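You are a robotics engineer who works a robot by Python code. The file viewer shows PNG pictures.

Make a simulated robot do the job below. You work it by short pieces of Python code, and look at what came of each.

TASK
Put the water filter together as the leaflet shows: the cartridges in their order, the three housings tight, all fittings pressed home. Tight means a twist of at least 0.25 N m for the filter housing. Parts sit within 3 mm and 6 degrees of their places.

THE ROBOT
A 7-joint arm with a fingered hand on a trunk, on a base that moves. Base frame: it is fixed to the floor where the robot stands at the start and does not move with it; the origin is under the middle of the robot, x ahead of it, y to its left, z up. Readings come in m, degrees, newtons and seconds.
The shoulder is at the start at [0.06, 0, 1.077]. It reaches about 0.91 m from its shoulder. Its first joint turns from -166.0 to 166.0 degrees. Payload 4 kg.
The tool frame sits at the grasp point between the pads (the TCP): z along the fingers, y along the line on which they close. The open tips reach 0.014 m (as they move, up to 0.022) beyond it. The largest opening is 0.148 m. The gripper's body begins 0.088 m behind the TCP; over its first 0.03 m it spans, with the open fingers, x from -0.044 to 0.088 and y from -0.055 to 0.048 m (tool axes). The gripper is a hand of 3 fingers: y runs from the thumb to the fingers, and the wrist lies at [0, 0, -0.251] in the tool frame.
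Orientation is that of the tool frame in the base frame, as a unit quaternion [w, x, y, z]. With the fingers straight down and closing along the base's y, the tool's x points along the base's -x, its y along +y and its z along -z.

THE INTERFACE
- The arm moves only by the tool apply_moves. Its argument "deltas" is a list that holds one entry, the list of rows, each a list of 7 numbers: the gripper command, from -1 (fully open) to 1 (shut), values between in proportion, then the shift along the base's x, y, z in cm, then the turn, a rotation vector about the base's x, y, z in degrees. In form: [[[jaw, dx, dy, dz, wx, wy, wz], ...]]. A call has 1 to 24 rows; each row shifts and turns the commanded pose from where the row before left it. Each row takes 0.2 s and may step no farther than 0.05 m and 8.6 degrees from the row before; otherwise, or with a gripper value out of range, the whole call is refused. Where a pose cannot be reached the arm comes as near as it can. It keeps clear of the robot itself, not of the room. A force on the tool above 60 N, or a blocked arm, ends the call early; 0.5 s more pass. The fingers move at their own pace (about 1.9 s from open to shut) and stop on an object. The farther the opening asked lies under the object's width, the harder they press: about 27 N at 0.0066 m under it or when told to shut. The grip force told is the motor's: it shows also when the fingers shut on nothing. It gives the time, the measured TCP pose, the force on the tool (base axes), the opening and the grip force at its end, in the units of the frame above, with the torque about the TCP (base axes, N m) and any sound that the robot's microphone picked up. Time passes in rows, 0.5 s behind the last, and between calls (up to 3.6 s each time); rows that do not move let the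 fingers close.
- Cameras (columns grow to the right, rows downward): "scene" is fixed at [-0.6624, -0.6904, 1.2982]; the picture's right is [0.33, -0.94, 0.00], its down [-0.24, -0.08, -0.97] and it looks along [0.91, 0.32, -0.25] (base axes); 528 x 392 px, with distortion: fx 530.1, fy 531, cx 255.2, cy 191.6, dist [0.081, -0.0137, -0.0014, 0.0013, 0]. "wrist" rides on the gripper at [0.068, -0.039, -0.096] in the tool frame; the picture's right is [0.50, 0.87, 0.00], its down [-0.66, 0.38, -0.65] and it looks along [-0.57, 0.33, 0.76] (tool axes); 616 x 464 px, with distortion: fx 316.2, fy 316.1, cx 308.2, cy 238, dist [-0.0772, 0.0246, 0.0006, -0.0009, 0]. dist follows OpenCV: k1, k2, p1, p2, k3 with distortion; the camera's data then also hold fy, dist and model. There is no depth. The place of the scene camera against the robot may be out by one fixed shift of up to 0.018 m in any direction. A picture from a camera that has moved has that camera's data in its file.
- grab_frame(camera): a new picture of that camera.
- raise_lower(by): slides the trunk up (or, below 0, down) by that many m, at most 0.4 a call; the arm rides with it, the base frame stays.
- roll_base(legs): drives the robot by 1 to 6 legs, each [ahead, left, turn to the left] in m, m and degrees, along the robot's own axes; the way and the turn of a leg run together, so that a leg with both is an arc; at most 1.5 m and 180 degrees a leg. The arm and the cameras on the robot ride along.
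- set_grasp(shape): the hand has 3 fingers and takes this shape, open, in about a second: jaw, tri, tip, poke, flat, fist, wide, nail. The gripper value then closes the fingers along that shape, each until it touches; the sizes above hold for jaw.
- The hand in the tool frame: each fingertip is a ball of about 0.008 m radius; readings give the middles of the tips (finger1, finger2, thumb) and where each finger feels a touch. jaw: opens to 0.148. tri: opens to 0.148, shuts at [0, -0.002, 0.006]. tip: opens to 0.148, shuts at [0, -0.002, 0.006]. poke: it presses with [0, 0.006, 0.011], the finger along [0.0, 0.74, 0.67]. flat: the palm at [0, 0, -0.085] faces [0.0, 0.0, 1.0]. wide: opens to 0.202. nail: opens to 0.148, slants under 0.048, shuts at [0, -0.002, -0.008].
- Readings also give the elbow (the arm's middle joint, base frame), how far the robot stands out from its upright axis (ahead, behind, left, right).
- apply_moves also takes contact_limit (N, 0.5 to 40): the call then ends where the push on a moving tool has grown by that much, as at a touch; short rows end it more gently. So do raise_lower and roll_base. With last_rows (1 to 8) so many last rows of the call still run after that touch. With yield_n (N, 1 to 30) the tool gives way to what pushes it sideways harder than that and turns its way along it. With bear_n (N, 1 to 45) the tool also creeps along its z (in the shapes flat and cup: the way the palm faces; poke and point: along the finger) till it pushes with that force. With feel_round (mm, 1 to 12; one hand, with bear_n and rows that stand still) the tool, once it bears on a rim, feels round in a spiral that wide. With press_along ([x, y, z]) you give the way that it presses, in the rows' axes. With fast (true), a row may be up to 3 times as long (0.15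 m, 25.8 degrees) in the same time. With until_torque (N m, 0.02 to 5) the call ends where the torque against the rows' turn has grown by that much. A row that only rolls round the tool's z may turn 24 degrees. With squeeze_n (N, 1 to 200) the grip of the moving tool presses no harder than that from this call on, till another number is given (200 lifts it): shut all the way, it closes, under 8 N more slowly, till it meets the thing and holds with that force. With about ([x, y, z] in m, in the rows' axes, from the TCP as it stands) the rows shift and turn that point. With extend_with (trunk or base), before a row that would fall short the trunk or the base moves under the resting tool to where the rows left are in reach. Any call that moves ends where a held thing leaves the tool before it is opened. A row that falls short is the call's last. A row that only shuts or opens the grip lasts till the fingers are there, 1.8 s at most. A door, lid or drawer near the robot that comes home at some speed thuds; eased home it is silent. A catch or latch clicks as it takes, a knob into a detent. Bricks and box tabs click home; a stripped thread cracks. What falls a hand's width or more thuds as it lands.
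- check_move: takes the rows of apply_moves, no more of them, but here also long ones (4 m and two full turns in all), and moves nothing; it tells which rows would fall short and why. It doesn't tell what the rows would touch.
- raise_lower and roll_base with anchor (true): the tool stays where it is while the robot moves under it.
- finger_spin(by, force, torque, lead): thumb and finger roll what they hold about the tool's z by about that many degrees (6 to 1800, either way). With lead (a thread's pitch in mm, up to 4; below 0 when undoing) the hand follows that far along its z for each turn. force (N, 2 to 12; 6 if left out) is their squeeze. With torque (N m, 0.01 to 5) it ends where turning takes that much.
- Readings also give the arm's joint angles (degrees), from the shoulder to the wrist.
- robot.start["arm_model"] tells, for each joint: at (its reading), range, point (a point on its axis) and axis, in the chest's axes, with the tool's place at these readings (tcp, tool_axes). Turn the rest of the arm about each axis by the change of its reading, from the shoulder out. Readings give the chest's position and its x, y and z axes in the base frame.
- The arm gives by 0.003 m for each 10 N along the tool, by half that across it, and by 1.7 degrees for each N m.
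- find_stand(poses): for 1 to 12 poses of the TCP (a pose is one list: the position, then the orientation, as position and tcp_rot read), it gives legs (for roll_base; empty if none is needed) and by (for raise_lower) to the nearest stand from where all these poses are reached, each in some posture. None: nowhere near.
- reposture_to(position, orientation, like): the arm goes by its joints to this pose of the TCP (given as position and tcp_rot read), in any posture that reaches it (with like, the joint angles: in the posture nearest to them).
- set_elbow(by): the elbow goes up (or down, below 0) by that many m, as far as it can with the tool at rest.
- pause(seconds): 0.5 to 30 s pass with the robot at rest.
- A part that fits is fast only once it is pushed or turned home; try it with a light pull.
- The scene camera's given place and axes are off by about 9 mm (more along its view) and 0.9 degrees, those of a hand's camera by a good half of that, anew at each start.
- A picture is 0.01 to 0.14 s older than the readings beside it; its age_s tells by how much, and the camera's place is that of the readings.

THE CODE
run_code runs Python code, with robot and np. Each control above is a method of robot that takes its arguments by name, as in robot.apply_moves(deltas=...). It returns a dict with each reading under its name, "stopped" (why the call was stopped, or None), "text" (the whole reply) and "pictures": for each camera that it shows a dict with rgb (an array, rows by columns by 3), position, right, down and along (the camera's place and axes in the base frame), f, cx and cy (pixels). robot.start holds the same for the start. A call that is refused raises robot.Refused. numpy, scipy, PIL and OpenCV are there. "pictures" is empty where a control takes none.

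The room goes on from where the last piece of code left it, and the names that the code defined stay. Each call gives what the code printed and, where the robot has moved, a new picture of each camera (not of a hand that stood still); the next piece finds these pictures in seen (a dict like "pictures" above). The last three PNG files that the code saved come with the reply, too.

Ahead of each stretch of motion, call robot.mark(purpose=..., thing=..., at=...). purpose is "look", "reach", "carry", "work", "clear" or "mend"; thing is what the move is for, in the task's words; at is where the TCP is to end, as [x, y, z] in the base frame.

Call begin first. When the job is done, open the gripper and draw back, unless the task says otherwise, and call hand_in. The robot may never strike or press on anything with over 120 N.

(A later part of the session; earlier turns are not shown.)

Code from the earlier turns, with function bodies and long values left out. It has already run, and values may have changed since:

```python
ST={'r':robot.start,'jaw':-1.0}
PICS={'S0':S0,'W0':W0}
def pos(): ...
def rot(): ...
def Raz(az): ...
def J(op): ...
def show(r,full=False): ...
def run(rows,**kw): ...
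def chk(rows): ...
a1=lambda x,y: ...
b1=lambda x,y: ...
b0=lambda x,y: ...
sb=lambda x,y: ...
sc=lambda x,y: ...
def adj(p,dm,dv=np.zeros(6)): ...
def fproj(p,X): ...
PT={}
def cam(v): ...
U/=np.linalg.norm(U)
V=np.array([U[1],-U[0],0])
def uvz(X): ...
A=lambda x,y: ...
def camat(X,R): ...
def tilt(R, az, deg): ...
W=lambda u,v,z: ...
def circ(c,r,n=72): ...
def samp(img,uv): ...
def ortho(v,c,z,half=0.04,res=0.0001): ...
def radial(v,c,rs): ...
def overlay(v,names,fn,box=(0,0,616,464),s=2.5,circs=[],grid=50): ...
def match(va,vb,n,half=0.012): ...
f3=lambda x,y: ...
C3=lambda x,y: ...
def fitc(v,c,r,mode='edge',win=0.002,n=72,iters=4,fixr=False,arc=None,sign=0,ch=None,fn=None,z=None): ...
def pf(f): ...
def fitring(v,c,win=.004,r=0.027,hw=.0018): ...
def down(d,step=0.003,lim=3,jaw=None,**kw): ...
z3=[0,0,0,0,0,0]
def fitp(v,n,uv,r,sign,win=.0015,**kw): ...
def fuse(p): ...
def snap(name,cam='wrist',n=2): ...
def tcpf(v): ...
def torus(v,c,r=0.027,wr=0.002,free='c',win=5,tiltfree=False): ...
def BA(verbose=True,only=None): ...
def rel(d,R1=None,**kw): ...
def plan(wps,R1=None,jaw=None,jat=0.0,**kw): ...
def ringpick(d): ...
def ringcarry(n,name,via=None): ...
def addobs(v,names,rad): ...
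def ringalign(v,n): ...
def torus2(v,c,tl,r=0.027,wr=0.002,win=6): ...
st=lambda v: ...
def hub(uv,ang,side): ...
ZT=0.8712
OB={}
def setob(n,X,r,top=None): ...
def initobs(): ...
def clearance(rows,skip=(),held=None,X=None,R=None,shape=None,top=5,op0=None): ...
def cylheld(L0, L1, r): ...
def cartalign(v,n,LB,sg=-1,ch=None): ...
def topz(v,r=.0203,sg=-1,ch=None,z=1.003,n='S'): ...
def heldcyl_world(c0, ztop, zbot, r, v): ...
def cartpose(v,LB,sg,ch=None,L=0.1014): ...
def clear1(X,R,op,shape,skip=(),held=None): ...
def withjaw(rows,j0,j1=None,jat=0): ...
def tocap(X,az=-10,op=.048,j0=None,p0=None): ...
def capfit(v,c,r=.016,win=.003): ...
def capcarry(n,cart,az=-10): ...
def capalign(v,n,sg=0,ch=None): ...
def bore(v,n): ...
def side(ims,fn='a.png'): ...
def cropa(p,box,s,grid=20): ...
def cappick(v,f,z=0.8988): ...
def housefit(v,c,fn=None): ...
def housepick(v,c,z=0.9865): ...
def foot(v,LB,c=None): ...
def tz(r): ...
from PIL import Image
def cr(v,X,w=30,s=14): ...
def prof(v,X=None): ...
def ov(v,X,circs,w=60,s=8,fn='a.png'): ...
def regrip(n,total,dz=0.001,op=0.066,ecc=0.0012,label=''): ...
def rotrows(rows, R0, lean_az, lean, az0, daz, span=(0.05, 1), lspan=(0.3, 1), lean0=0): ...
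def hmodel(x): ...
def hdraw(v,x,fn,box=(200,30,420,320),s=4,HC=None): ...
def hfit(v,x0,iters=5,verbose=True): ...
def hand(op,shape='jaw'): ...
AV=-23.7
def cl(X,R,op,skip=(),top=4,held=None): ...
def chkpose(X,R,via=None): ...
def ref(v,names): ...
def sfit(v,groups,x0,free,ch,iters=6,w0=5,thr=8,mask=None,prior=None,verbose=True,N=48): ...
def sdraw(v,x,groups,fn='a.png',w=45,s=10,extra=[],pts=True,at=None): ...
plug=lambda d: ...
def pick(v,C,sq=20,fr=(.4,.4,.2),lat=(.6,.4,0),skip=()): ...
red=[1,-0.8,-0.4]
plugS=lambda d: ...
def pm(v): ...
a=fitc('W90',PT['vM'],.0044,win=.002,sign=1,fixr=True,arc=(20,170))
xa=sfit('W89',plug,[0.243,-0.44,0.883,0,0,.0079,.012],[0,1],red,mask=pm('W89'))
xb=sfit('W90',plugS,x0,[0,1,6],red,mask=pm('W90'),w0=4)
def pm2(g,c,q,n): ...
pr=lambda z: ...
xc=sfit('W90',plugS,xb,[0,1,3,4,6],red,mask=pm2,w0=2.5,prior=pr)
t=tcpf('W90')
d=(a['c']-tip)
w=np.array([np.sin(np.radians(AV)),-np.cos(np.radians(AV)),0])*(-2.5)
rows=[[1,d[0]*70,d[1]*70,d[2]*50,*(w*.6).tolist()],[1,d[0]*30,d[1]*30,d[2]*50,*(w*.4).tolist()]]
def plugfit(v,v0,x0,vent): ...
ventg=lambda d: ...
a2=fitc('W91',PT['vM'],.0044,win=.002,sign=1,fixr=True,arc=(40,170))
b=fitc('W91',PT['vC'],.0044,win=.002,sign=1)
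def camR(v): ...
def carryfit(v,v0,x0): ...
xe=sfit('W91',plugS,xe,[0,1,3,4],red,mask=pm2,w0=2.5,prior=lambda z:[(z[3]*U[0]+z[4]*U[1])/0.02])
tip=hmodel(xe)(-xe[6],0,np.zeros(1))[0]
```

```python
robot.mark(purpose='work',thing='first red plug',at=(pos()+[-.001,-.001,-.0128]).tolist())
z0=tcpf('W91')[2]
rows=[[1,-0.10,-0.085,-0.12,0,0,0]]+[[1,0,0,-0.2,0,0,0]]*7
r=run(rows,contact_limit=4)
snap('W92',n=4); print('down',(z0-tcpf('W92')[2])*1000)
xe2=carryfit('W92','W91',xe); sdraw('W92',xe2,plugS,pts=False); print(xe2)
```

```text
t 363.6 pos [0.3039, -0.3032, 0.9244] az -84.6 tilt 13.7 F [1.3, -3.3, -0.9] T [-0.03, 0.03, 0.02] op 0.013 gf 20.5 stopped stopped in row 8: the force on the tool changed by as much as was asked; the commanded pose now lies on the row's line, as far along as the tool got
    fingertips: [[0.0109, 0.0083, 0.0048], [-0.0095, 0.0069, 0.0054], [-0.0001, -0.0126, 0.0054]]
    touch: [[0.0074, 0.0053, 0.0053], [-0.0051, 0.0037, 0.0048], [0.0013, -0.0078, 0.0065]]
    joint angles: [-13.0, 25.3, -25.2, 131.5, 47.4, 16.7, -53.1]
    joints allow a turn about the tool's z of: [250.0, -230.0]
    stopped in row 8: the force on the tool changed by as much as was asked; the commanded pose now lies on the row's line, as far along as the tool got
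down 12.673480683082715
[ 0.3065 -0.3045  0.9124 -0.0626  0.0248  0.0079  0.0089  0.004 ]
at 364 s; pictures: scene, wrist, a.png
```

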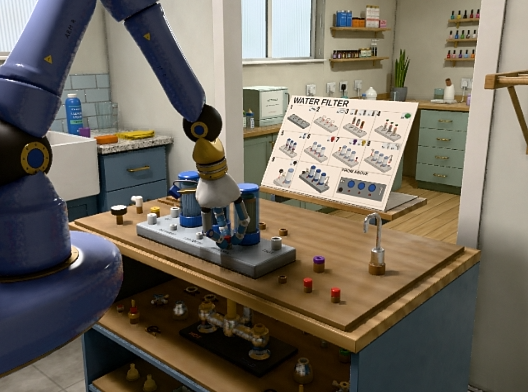

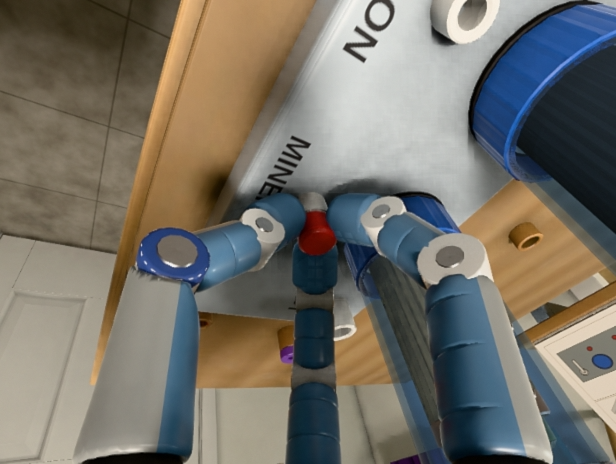

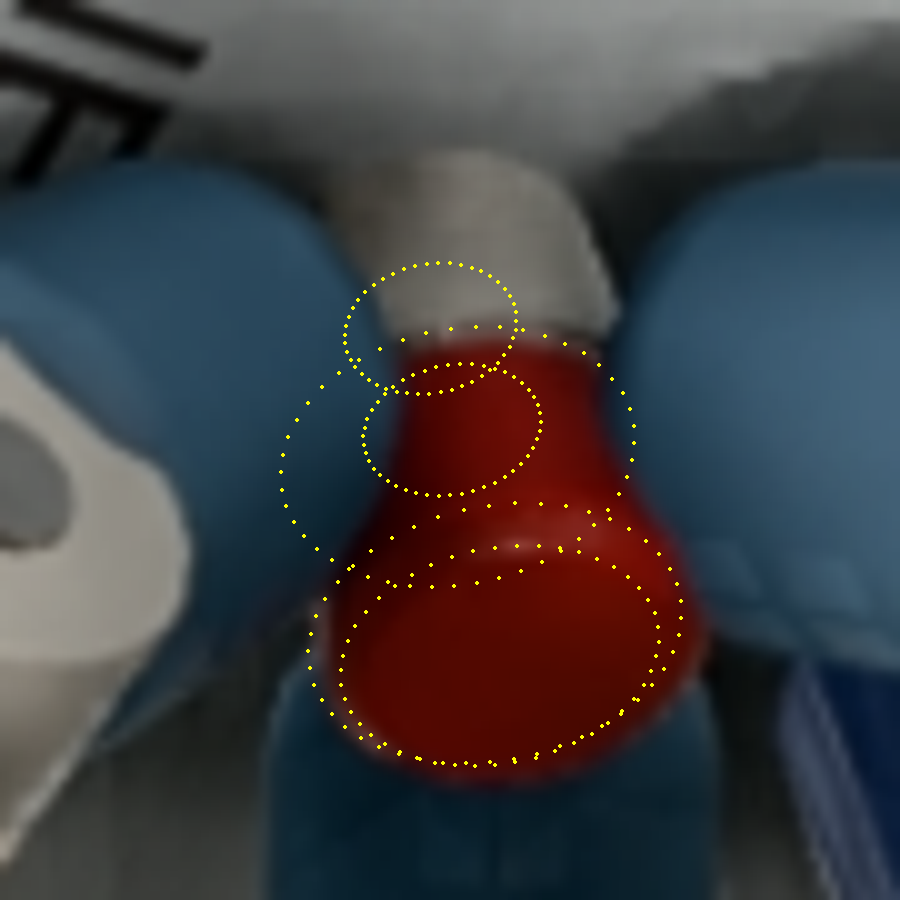

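```python
r=run([[1,0,0,0,0,0,0]]*6,bear_n=14,press_along=[0,0,-1]); print(r['text'])
snap('W93',n=4); print('down',(z0-tcpf('W93')[2])*1000)
def sbs(vs,box=(275,185,355,265),fn='a.png',s=7):
    Image.fromarray(np.concatenate([np.clip(PICS[v]['f32']*1.3,0,255)[box[1]:box[3],box[0]:box[2]] for v in vs],1).astype(np.uint8)).resize(((box[2]-box[0])*s*len(vs),(box[3]-box[1])*s),Image.BICUBIC).save(fn)
sbs(['W89','W92','W93'])
```

```text
t 365.1 pos [0.3038, -0.3045, 0.922] az -84.6 tilt 14.0 F [0.5, -1.8, 15.5] T [0.02, 0.01, 0.0] op 0.0142 gf 20.5 stopped None
    mean force: [1.21, -3.1, 10.73]
    fingertips: [[0.0107, 0.0091, 0.005], [-0.009, 0.0077, 0.0051], [-0.0003, -0.0112, 0.0035]]
    touch: [[0.0066, 0.0064, 0.0052], [-0.0054, 0.0055, 0.0039], [0.0, -0.0072, 0.0047]]
    joint angles: [-11.2, 25.7, -23.4, 131.6, 48.7, 15.7, -54.7]
    joints allow a turn about the tool's z of: [250.0, -230.0]
    heard: snap
time: 365.1
position: [0.3038, -0.3045, 0.922]
tcp_rot: [0.103, 0.832, 0.542, 0.065]
wrist_force: [0.5, -1.8, 15.5]
mean force: [1.21, -3.1, 10.73]
ft_torque: [0.02, 0.01, 0.0]
opening: 0.0142
grasp_force: 20.5
shape: jaw
fingertips: [[0.0107, 0.0091, 0.005], [-0.009, 0.0077, 0.0051], [-0.0003, -0.0112, 0.0035]]
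touch: [[0.0066, 0.0064, 0.0052], [-0.0054, 0.0055, 0.0039], [0.0, -0.0072, 0.0047]]
joint angles: [-11.2, 25.7, -23.4, 131.6, 48.7, 15.7, -54.7]
elbow: [0.1366, -0.1471, 1.4405]
joints allow a turn about the tool's z of: [250.0, -230.0]
trunk travel left (down, up): [-0.585, 0.005]
robot x, y, heading: [-0.0896, -0.0685, -23.6]
stands out: [0.482, 0.353, 0.343, 0.261]
chest position: [-0.0881, -0.07, 1.1503]
chest axes: [[0.9169, -0.3991, 0.0006], [0.3991, 0.9169, 0.0], [-0.0005, 0.0002, 1.0]]
heard: snap
down 15.47180209247112
at 365 s; pictures: scene, wrist, a.png
```

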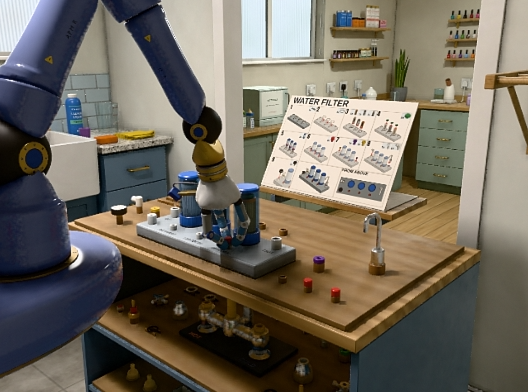

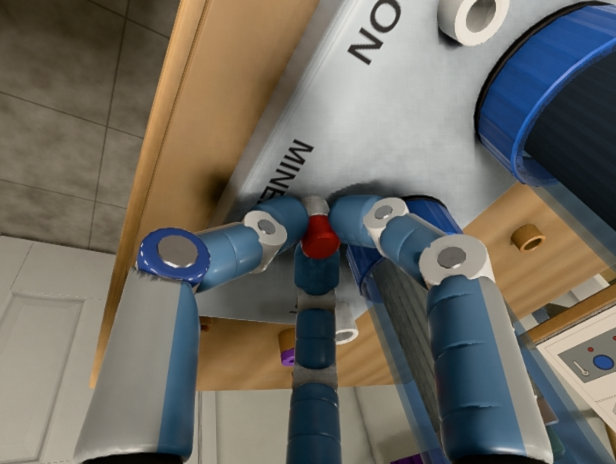

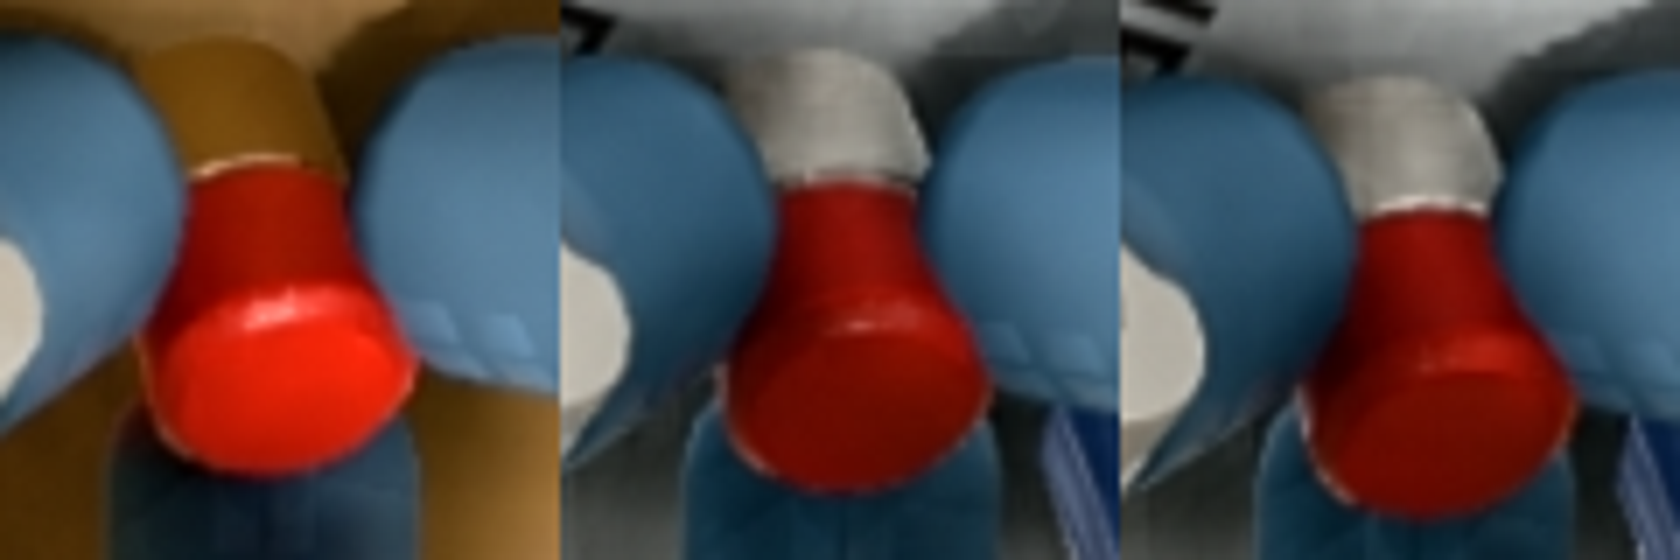

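```python
r=run([[1,0,0,0.4,0,0,0],[1,0,0,0.25,0,0,0],[1,0,0,0.15,0,0,0],[1]+z3,[1]+z3])
snap('W94',n=4); print('down',(z0-tcpf('W94')[2])*1000); sbs(['W92','W93','W94'])
```

```text
t 366.2 pos [0.3026, -0.3044, 0.9236] az -84.7 tilt 13.5 F [3.3, -3.3, -4.4] T [0.02, 0.04, 0.0] op 0.0131 gf 19.6 stopped None
    mean force: [3.22, -3.42, -4.32]
    fingertips: [[0.0107, 0.0091, 0.005], [-0.0094, 0.0072, 0.0054], [0.0001, -0.0122, 0.0041]]
    touch: [[0.0073, 0.0065, 0.0043], [-0.0049, 0.0048, 0.0039], [0.0008, -0.0068, 0.0047]]
    joint angles: [-12.4, 25.4, -24.6, 131.6, 47.6, 16.4, -53.4]
    joints allow a turn about the tool's z of: [250.0, -230.0]
down 13.77660734770647
at 366 s; pictures: scene, wrist, a.png
```

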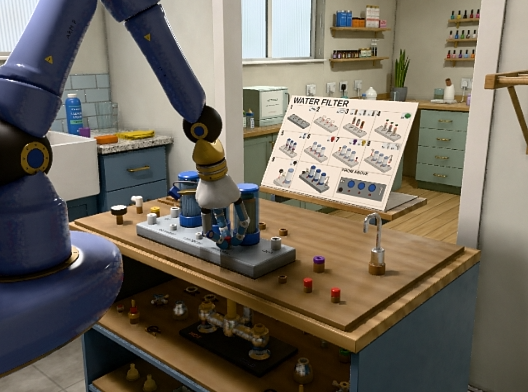

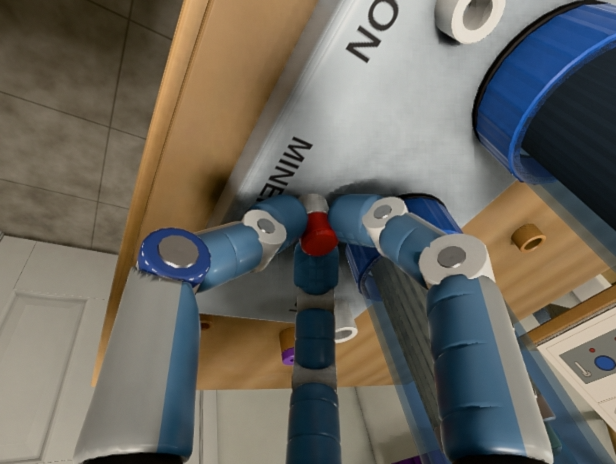

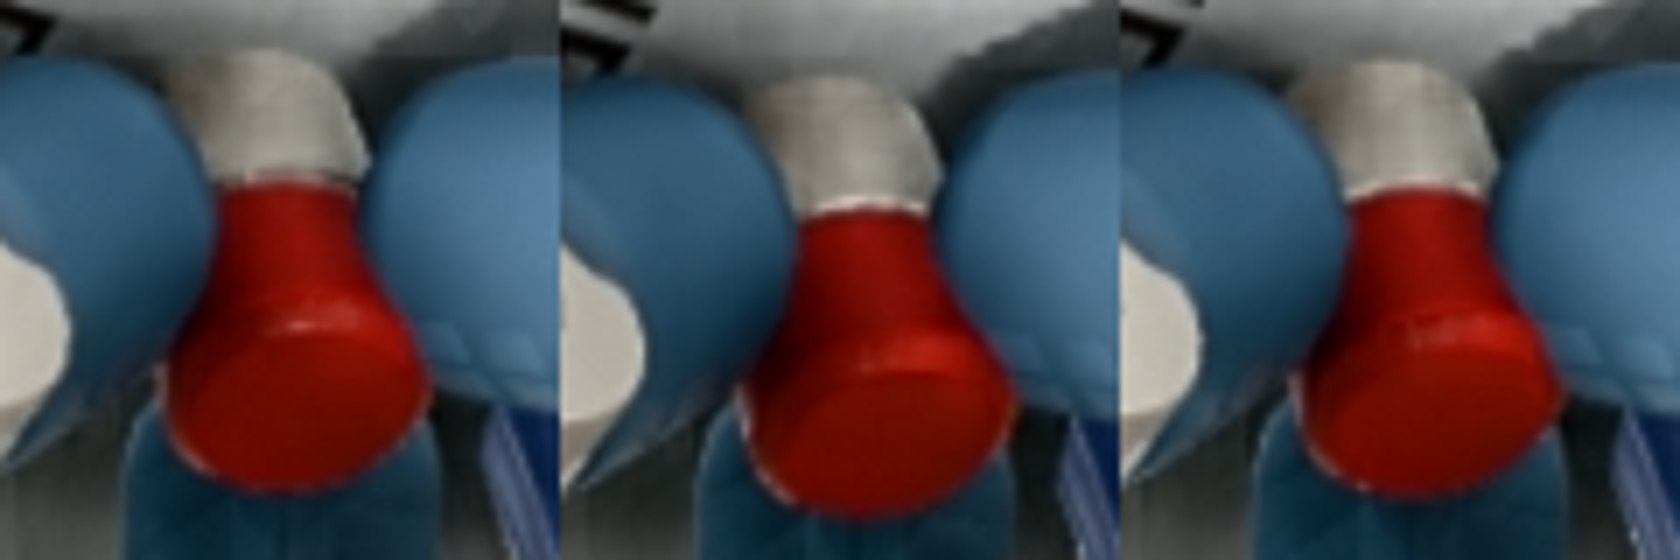

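```python
setob('vM',PT['vM'],0.008,0.925)
LEAN=17; RP=tilt(Raz(AV-60),AV,LEAN); jp=J(0.029)
def hover(C,R,up=0.026,back=0.004):
    return np.array(C)-R@[0,0,.0055]+[0,0,up]-V*back
X0=pos(); C=[0.2177+.0007,-0.4934-.0006,0.8898]; Hv=hover(C,RP)
rows=plan([X0+[0,0,0.03]-V*0.010,X0+[0,0,0.032]-V*0.02-U*0.09,Hv+[0,0,0.012]+U*0.03,Hv],R1=RP,v=0.035,rad=0.025,rotspan=(0.1,1))
rows=[[jp]+z3]+withjaw(rows,jp); print(len(rows),chk(rows)); clearance(rows[1:],op0=.029)
robot.mark(purpose='clear',thing='first red plug',at=(X0+[0,0,0.03]).tolist()); r=run(rows[:1])
robot.mark(purpose='reach',thing='second red plug',at=Hv.tolist()); r=run(rows[1:])
def plugloc(v,C):
    hb=sfit(v,lambda d:[[(0,d[0]),(.011,d[0])]],[C[0],C[1],ZT,0,0,.0081],[0,1],[-.4,-.4,-.2],thr=4,mask=lambda g,c,q,n:c==0)
    x=sfit(v,plug,[C[0],C[1],0.883,0,0,.0079,.012],[0,1],red); sdraw(v,x,plug,extra=[(hb[:3],hb[5])]); return x
snap('W95',n=4); xp=plugloc('W95',C); print(tcpf('W95'),Hv)
```

```text
10 every row is in reach
clearance mm: vM 2 (f1tip, row 1), plate 4 (thtip, row 1), orange 6 (palm, row 1), r2 12 (thtip, row 9), colM 18 (f1tip, row 1)
t 368.6 pos [0.3028, -0.3047, 0.9235] az -84.5 tilt 13.5 F [0.0, -0.1, 0.8] T [0.02, 0.01, 0.02] op 0.0289 gf 0.1 stopped None
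    mean force: [0.11, -0.07, 0.42]
    fingertips: [[0.0191, 0.0114, 0.0062], [-0.019, 0.0112, 0.0057], [-0.0003, -0.0224, 0.0062]]
    joint angles: [-12.1, 25.5, -24.3, 131.5, 47.7, 16.4, -53.7]
    joints allow a turn about the tool's z of: [250.0, -230.0]
t 370.9 pos [0.2138, -0.4891, 0.9212] az -84.6 tilt 17.1 F [0.9, -0.7, 0.4] T [-0.02, -0.01, -0.01] op 0.0297 gf 0.1 stopped None
    fingertips: [[0.0191, 0.0114, 0.0062], [-0.0198, 0.0106, 0.0066], [0.0003, -0.0233, 0.0059]]
    joint angles: [22.5, 33.5, -21.4, 116.8, 53.5, 28.3, -86.5]
    joints allow a turn about the tool's z of: [270.0, -190.0]
W95 c [ 0.2188 -0.494   0.8712] lean [0. 0.] dims mm [8.1] n 15 med 0.45 sd [0.18 0.1 ]
W95 c [ 0.2185 -0.4957  0.883 ] lean [0. 0.] dims mm [ 7.9 12. ] n 61 med 0.29 sd [0.05 0.1 ]
[ 0.2142 -0.4893  0.9206] [ 0.2133 -0.4917  0.9211]
at 371 s; pictures: scene, wrist, a.png
```

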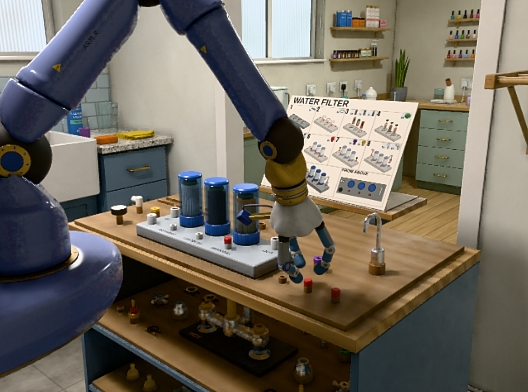

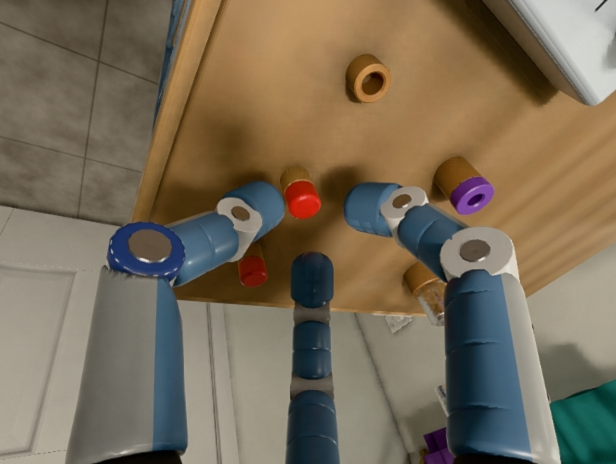

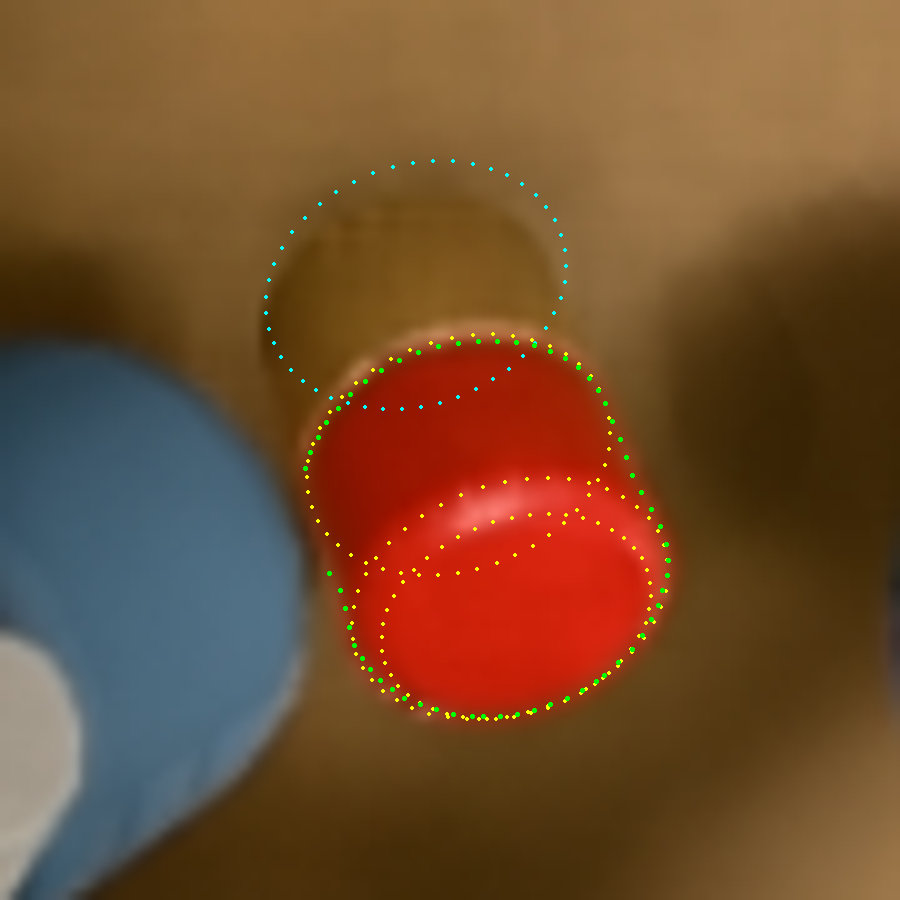

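```python
G,rows=pick('W95',[xp[0],xp[1]+0.0014,0.8900])
robot.mark(purpose='reach',thing='second red plug',at=G.tolist())
r=run(rows+[[ST['jaw']]+z3,[1]+z3],squeeze_n=20)
snap('W96',n=4); print(tcpf('W96'),G)
xa=sfit('W96',plug,[xp[0],xp[1],0.883,0,0,.0079,.012],[0,1],red,mask=pm('W96')); print(xa[:3]-tcpf('W96'))
sbs(['W89','W96'])
```

```text
move cm [ 0.28 -0.44 -2.53]
clearance mm: r2 3 (thtip, row 2), table 3 (thtip, row 3), r3 20 (f2tip, row 3), purple 59 (f1tip, row 3), plate 60 (f1mid, row 3)
t 373.3 pos [0.2159, -0.4944, 0.8953] az -84.6 tilt 17.1 F [-2.3, 0.9, 0.6] T [0.02, 0.06, 0.02] op 0.0114 gf 16.0 stopped None
    mean force: [-0.58, 0.3, 0.2]
    fingertips: [[0.0113, 0.0077, 0.006], [-0.0116, 0.0063, 0.005], [-0.0003, -0.014, 0.0054]]
    touch: [[0.0072, 0.0043, 0.0045], [-0.0071, 0.0041, 0.0041], [0.001, -0.0091, 0.0068]]
    joint angles: [24.1, 37.5, -19.6, 115.5, 58.2, 26.6, -91.1]
    joints allow a turn about the tool's z of: [270.0, -190.0]
[ 0.2163 -0.4944  0.8957] [ 0.217  -0.4937  0.8953]
W96 c [ 0.2185 -0.4967  0.883 ] lean [0. 0.] dims mm [ 7.9 12. ] n 34 med 0.12 sd [0.09 0.05]
[ 0.0023 -0.0023 -0.0127]
at 373 s; pictures: scene, wrist, a.png
```

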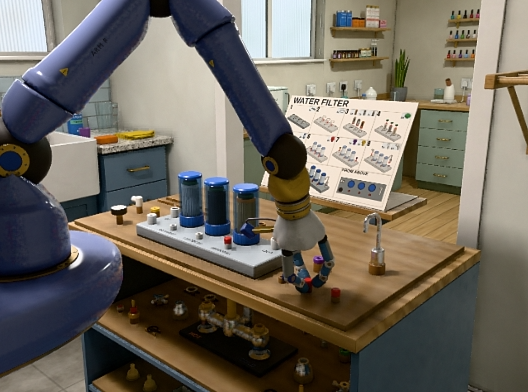

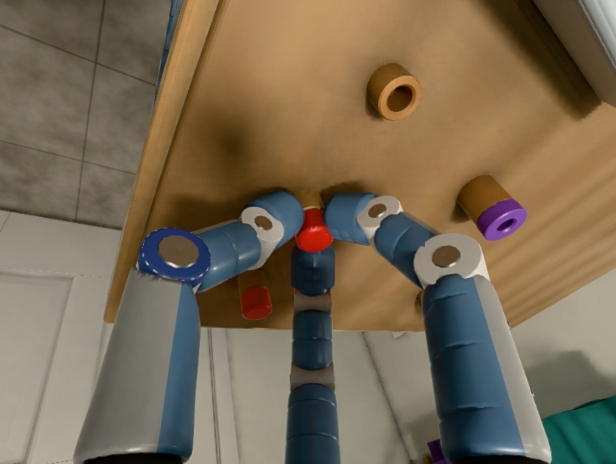

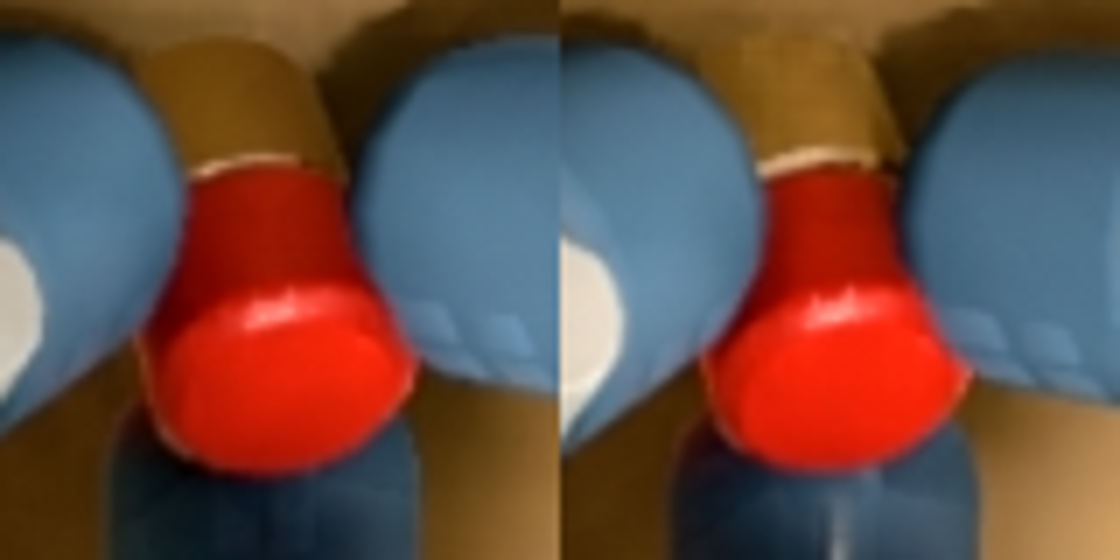

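```python
def carryplug(v,xa,vent,name,lean=14.5):
    t=tcpf(v); Rg=tilt(Raz(AV-60),AV,lean); Rr=Rg@rot().T; off=Rr@(xa[:3]-t)+V*0.0008
    Hv=np.array([*PT[vent][:2],0.9126+0.009+0.007])+[0.0005,-0.0004,0]-off; X0=pos(); q=uvz(Hv)
    lift=[[1,0,0,0.4,0,0,0],[1,0,0,0.8,0,0,0],[1,0,0,1.2,0,0,0]]; X1=X0+[0,0,0.024]; q1=uvz(X1)
    wps=[W(q1[0]+0.03,q1[1]-0.005,0.95),W(-0.24,0.376,0.962),W(q[0]-0.045,0.376,0.960),W(q[0]-0.005,q[1]-0.008,q[2]+0.008),Hv]
    rows=lift+withjaw(plan(wps,R1=Rg,p0=X1,v=0.04,rad=0.03,rotspan=(0.5,1)),1); print(len(rows),chk(rows))
    held=heldcyl_world(xa[:2],0.895,0.874,0.008,v); clearance(rows[3:],held=held,X=X1)
    return rows,Hv
OB.pop('r2',None)
rows,Hv=carryplug('W96',xa,'vC','second red plug')
```

```text
13 every row is in reach
clearance mm: vC 7 (held, row 10), black 14 (f2tip, row 10), vM 17 (held, row 7), plate 17 (held, row 10), white 24 (f1prox, row 10)
at 373 s; pictures: scene, wrist
```

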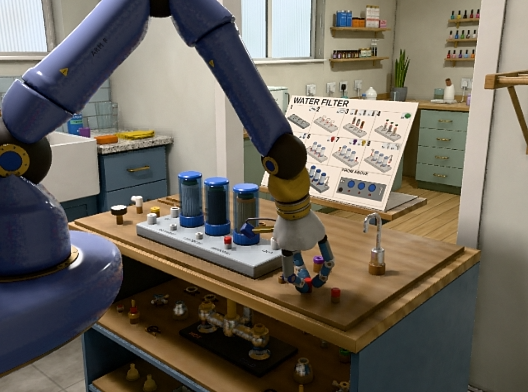

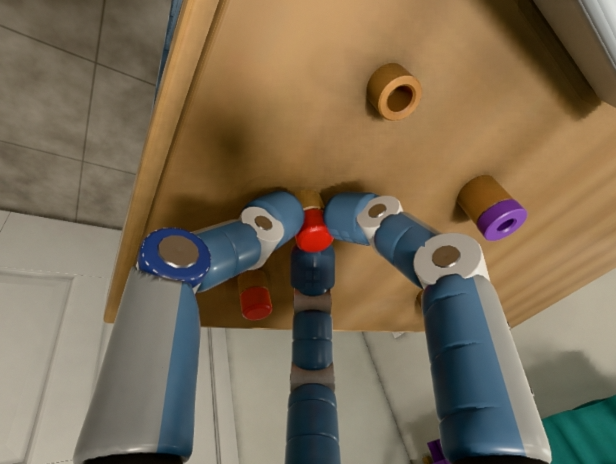

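```python
robot.mark(purpose='carry',thing='second red plug',at=(Hv-[0,0,0.016]).tolist())
r=run(rows)
def ventfit(v,n):
    a=fitc(v,PT[n]+[.0005,-.0004,0],.0044,win=.002,sign=1,fixr=True,arc=(30,170)); print('vent',pf(a),np.round((a['c']-PT[n])*1000,1)); return a['c']
def plugvent(v,v0,x0,n,first=True):
    x=carryfit(v,v0,x0)
    if first: x=np.array([*x[:5],.0079,.0089,.004]); x[3:5]-=V[:2]*0.08
    x=sfit(v,plugS,x,[0,1,3,4],red,mask=pm2,w0=3.5 if first else 2.5,prior=lambda z:[(z[3]*U[0]+z[4]*U[1])/0.02])
    c=ventfit(v,n); tip=hmodel(x)(-x[6],0,np.zeros(1))[0]
    print('lean along V %.1f'%np.degrees(x[3:5]@V[:2]),'vent-tip mm',np.round((c-tip)*1000,2))
    sdraw(v,x,plugS,extra=[(c,.0044),(c,.008),(c-[0,0,.0106],.008)]); return x,c,tip
snap('W97',n=4); print(tcpf('W97'),Hv)
xe,c,tip=plugvent('W97','W96',xa,'vC')
```

```text
t 376.4 pos [0.3419, -0.2185, 0.9431] az -84.7 tilt 14.6 F [-0.1, 0.5, -0.4] T [0.01, 0.0, 0.01] op 0.0115 gf 13.8 stopped None
    fingertips: [[0.0113, 0.0077, 0.006], [-0.0116, 0.0063, 0.005], [0.0005, -0.0139, 0.0057]]
    touch: [[0.0073, 0.0044, 0.0053], [-0.0073, 0.0041, 0.004], [0.0002, -0.0096, 0.0068]]
    joint angles: [-35.1, 23.0, -32.1, 132.2, 37.9, 16.7, -28.6]
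    joints allow a turn about the tool's z of: [230.0, -240.0]
[ 0.3424 -0.2179  0.9433] [ 0.3406 -0.2189  0.9414]
W97 c [ 0.3453 -0.2207  0.9305] lean [-4.8  3. ] dims mm [7.9 8.9 4. ] n 52 med 0.13 sd [0.06 0.05 0.43 0.47]
vent c [ 0.3433 -0.2214  0.9126] r 4.40 n 18 rms 0.13 uv [298.8 197.6] [ 0.8 -0.5  0. ]
lean along V -5.6 vent-tip mm [-2.74 -0.21 -9.11]
at 376 s; pictures: scene, wrist, a.png
```

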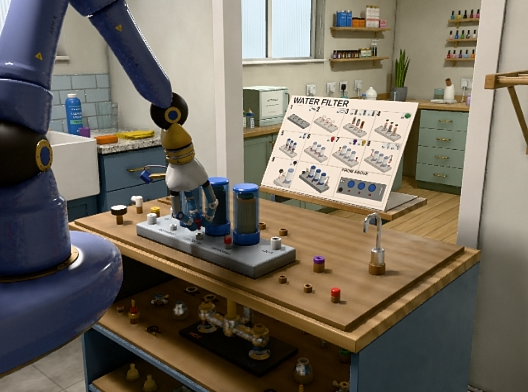

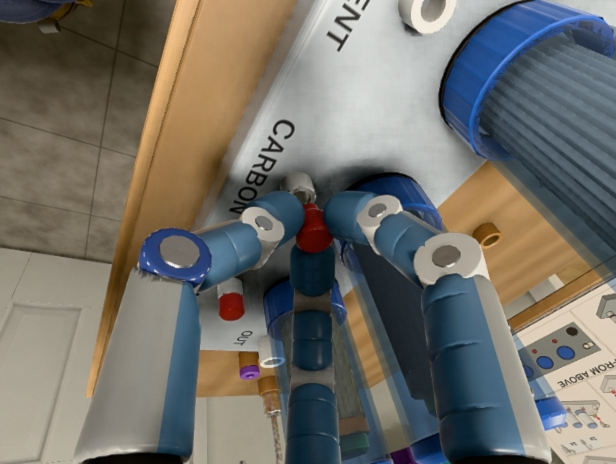

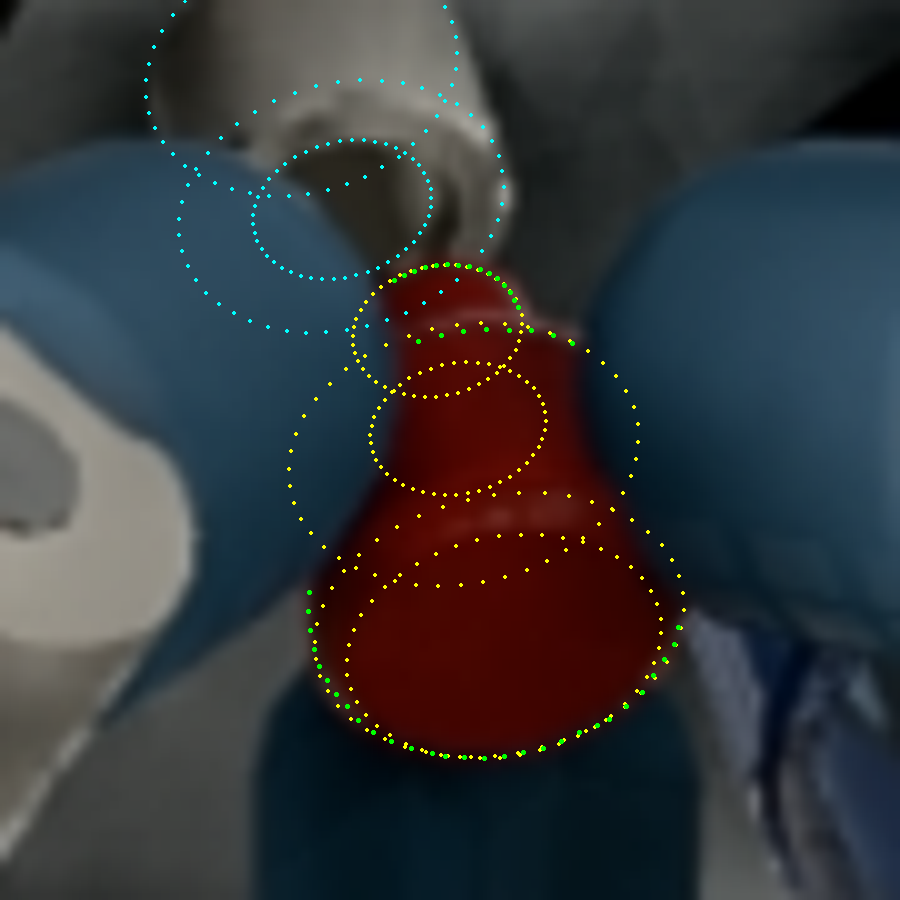

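```python
def nearhole(v,c,tip,dl,h=0.003,k=0.85):
    t=tcpf(v); d=(c-tip)*[k,k,1]; d[2]+=h
    w=np.array([np.sin(np.radians(AV)),-np.cos(np.radians(AV)),0])*dl
    return run([[1,d[0]*70,d[1]*70,d[2]*50,*(w*.6).tolist()],[1,d[0]*30,d[1]*30,d[2]*50,*(w*.4).tolist()]],about=(tip-t).tolist())
r=nearhole('W97',c,tip,-1.3,h=0.0045)
snap('W98',n=4); xe,c,tip=plugvent('W98','W97',xe,'vC',False)
print(cl(tcpf('W98')+(c-tip)-[0,0,.011],rot(),.0124,('vC',)))
```

```text
t 377.2 pos [0.3379, -0.22, 0.9367] az -84.1 tilt 13.5 F [-0.2, 0.8, 0.0] T [0.0, 0.0, -0.01] op 0.0115 gf 13.9 stopped None
    fingertips: [[0.0113, 0.0077, 0.006], [-0.0116, 0.0063, 0.005], [0.0005, -0.0139, 0.0057]]
    touch: [[0.0075, 0.0043, 0.004], [-0.0051, 0.0045, 0.004], [0.0016, -0.0076, 0.0067]]
    joint angles: [-33.8, 23.7, -31.4, 131.9, 38.2, 17.4, -29.5]
    joints allow a turn about the tool's z of: [230.0, -240.0]
W98 c [ 0.3417 -0.2224  0.9242] lean [-3.9  2.2] dims mm [7.9 8.9 4. ] n 52 med 0.14 sd [0.06 0.04 0.45 0.47]
vent c [ 0.3428 -0.221   0.9126] r 4.40 n 22 rms 0.15 uv [308.7 202.9] [ 0.3 -0.1  0. ]
lean along V -4.5 vent-tip mm [ 0.46  1.72 -2.75]
plate 3 (thtip), black 6 (palm), colC 20 (f2tip), white 24 (f1prox)
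at 377 s; pictures: scene, wrist, a.png
```

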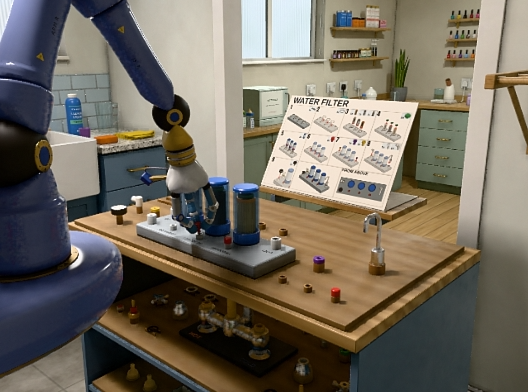

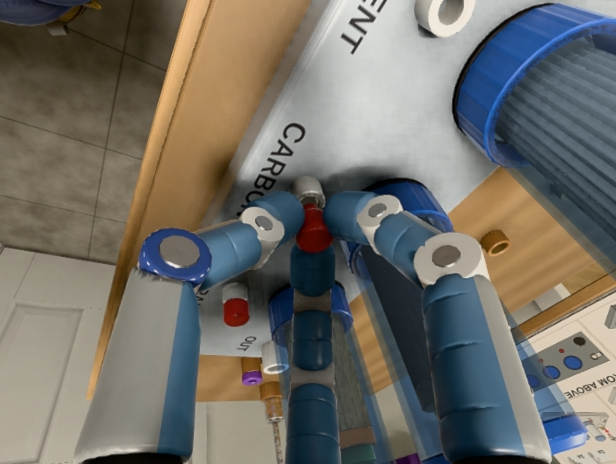

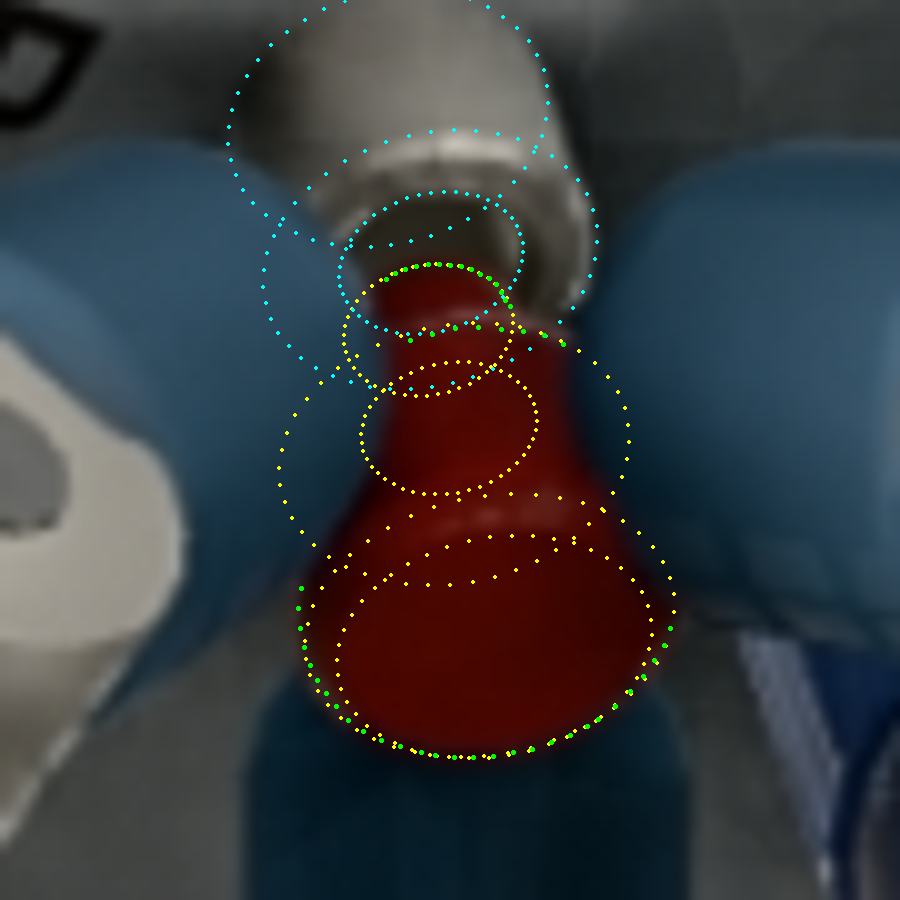

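```python
robot.mark(purpose='work',thing='second red plug',at=(pos()+[0,.0015,-.012]).tolist())
z0=tcpf('W98')[2]
rows=[[1,0.04,0.155,-0.05,0,0,0]]+[[1,0,0,-0.2,0,0,0]]*7
r=run(rows,contact_limit=4)
snap('W99',n=4); print('down',(z0-tcpf('W99')[2])*1000); sbs(['W92','W98','W99'])
```

```text
t 378.8 pos [0.3395, -0.2181, 0.9339] az -84.1 tilt 13.5 F [0.5, -0.7, -0.2] T [-0.02, 0.0, 0.03] op 0.0114 gf 18.7 stopped stopped in row 5: the force on the tool changed by as much as was asked; the commanded pose now lies on the row's line, as far along as the tool got
    fingertips: [[0.0116, 0.006, 0.0057], [-0.0106, 0.0065, 0.0038], [0.0005, -0.0139, 0.0057]]
    touch: [[0.007, 0.0034, 0.0046], [-0.0063, 0.0041, 0.0041], [0.0009, -0.0077, 0.0068]]
    joint angles: [-33.4, 24.2, -30.5, 131.9, 38.7, 16.8, -29.7]
    joints allow a turn about the tool's z of: [230.0, -240.0]
    stopped in row 5: the force on the tool changed by as much as was asked; the commanded pose now lies on the row's line, as far along as the tool got
down 3.349999999999964
at 379 s; pictures: scene, wrist, a.png
```

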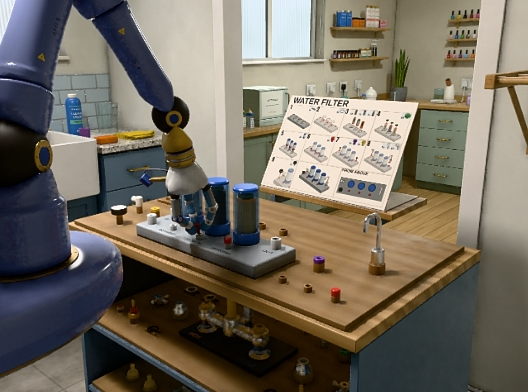

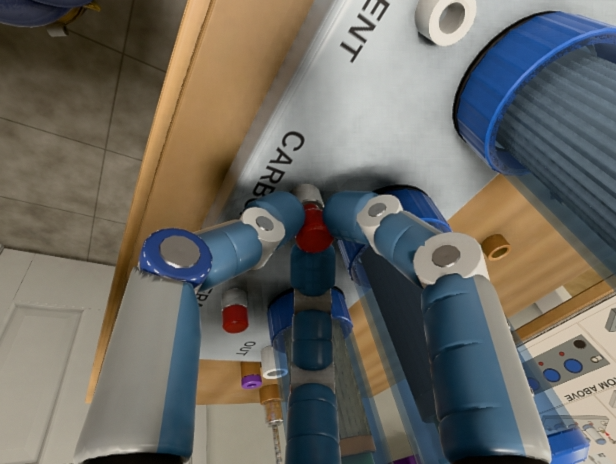

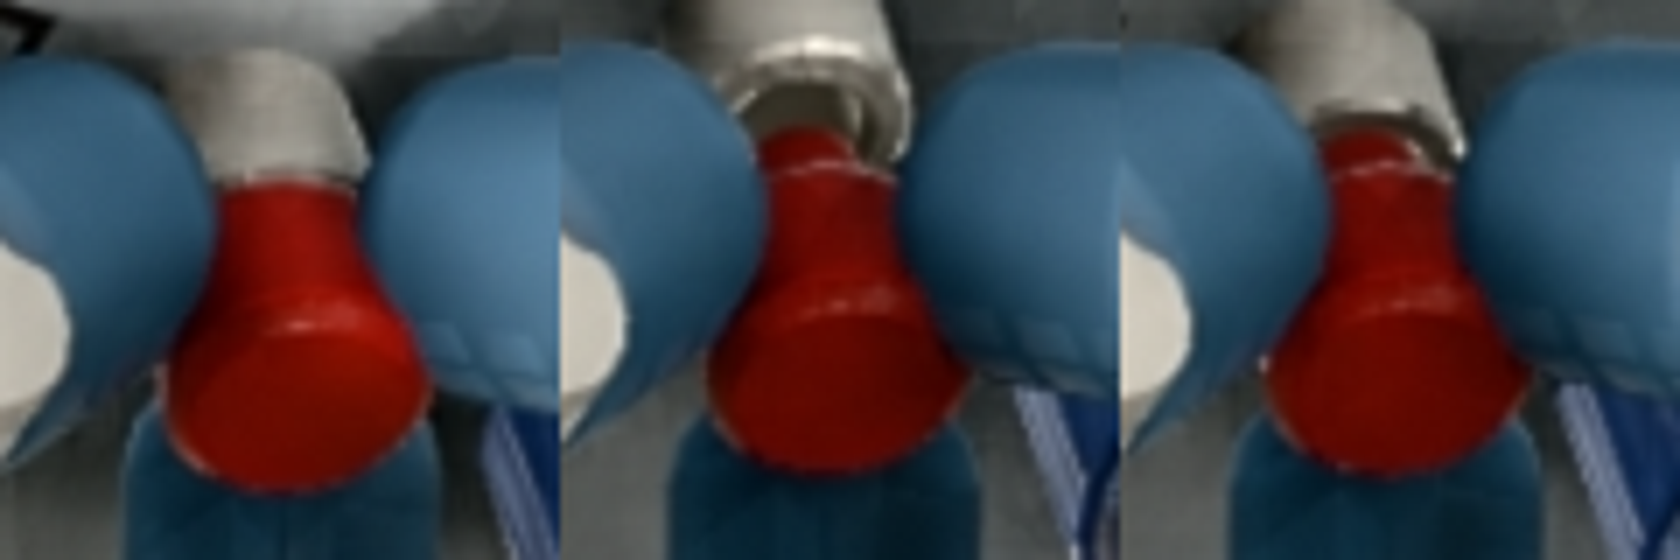

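```python
xe3=carryfit('W99','W98',xe)
xe3=sfit('W99',plugS,xe3,[0,1,3,4],red,mask=pm2,w0=2.5,prior=lambda z:[(z[3]*U[0]+z[4]*U[1])/0.02])
tip=hmodel(xe3)(-xe3[6],0,np.zeros(1))[0]
b0=fitc('W98',PT['vS'],.0044,win=.002,sign=1); b1=fitc('W99',PT['vS'],.0044,win=.002,sign=1); print(pf(b0),pf(b1))
c2=c+(b1['c']-b0['c']); print('tip',tip,'vent',c2,(c2-tip)*1000)
sdraw('W99',xe3,plugS,extra=[(c2,.0044),(c2,.008),(c2-[0,0,.0106],.008)],pts=False,w=32,s=14,at=tip)
```

```text
W99 c [ 0.3429 -0.22    0.9209] lean [-4.2  2.9] dims mm [7.9 8.9 4. ] n 53 med 0.16 sd [0.06 0.05 0.5  0.53]
c [ 0.3794 -0.1393  0.9126] r 4.39 n 47 rms 0.07 uv [450.6   9.3] c [ 0.3798 -0.1386  0.9126] r 4.39 n 70 rms 0.06 uv [451.4  18.1]
tip [ 0.3435 -0.2205  0.912 ] vent [ 0.3432 -0.2203  0.9126] [-0.3569  0.1287  0.5571]
at 379 s; pictures: a.png
```

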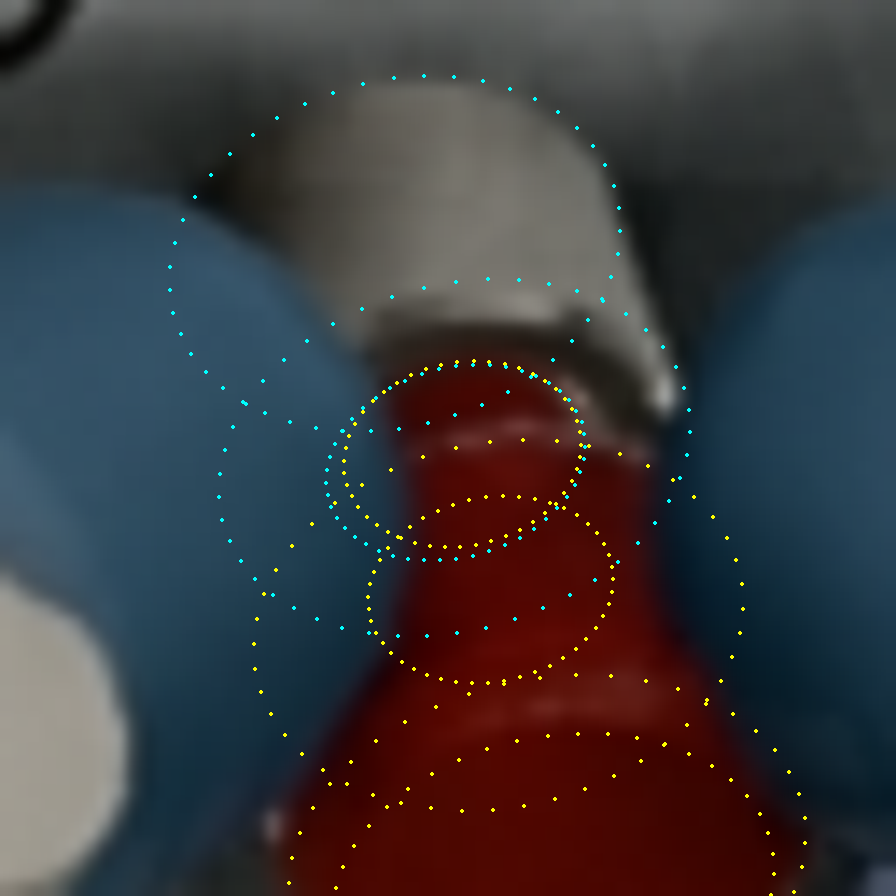

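```python
rows=[[1,-0.035,-0.09,0.03,0,0,0]]+[[1,0,0,-0.2,0,0,0]]*6
r=run(rows,contact_limit=4)
snap('W100',n=4); print('down',(z0-tcpf('W100')[2])*1000); sbs(['W92','W99','W100'])
```

```text
t 380.8 pos [0.3379, -0.2193, 0.9255] az -84.1 tilt 13.5 F [2.9, -1.3, 1.2] T [-0.03, -0.02, -0.01] op 0.0117 gf 19.7 stopped stopped in row 7: the force on the tool changed by as much as was asked; the commanded pose now lies on the row's line, as far along as the tool got
    fingertips: [[0.0115, 0.0065, 0.006], [-0.0108, 0.0068, 0.0053], [-0.0002, -0.0119, 0.0048]]
    touch: [[0.0069, 0.0034, 0.0051], [-0.0071, 0.0045, 0.0051], [0.0011, -0.0081, 0.0065]]
    joint angles: [-30.5, 25.1, -27.7, 132.1, 40.5, 15.2, -31.8]
    joints allow a turn about the tool's z of: [230.0, -240.0]
    stopped in row 7: the force on the tool changed by as much as was asked; the commanded pose now lies on the row's line, as far along as the tool got
down 11.300000000000088
at 381 s; pictures: scene, wrist, a.png
```

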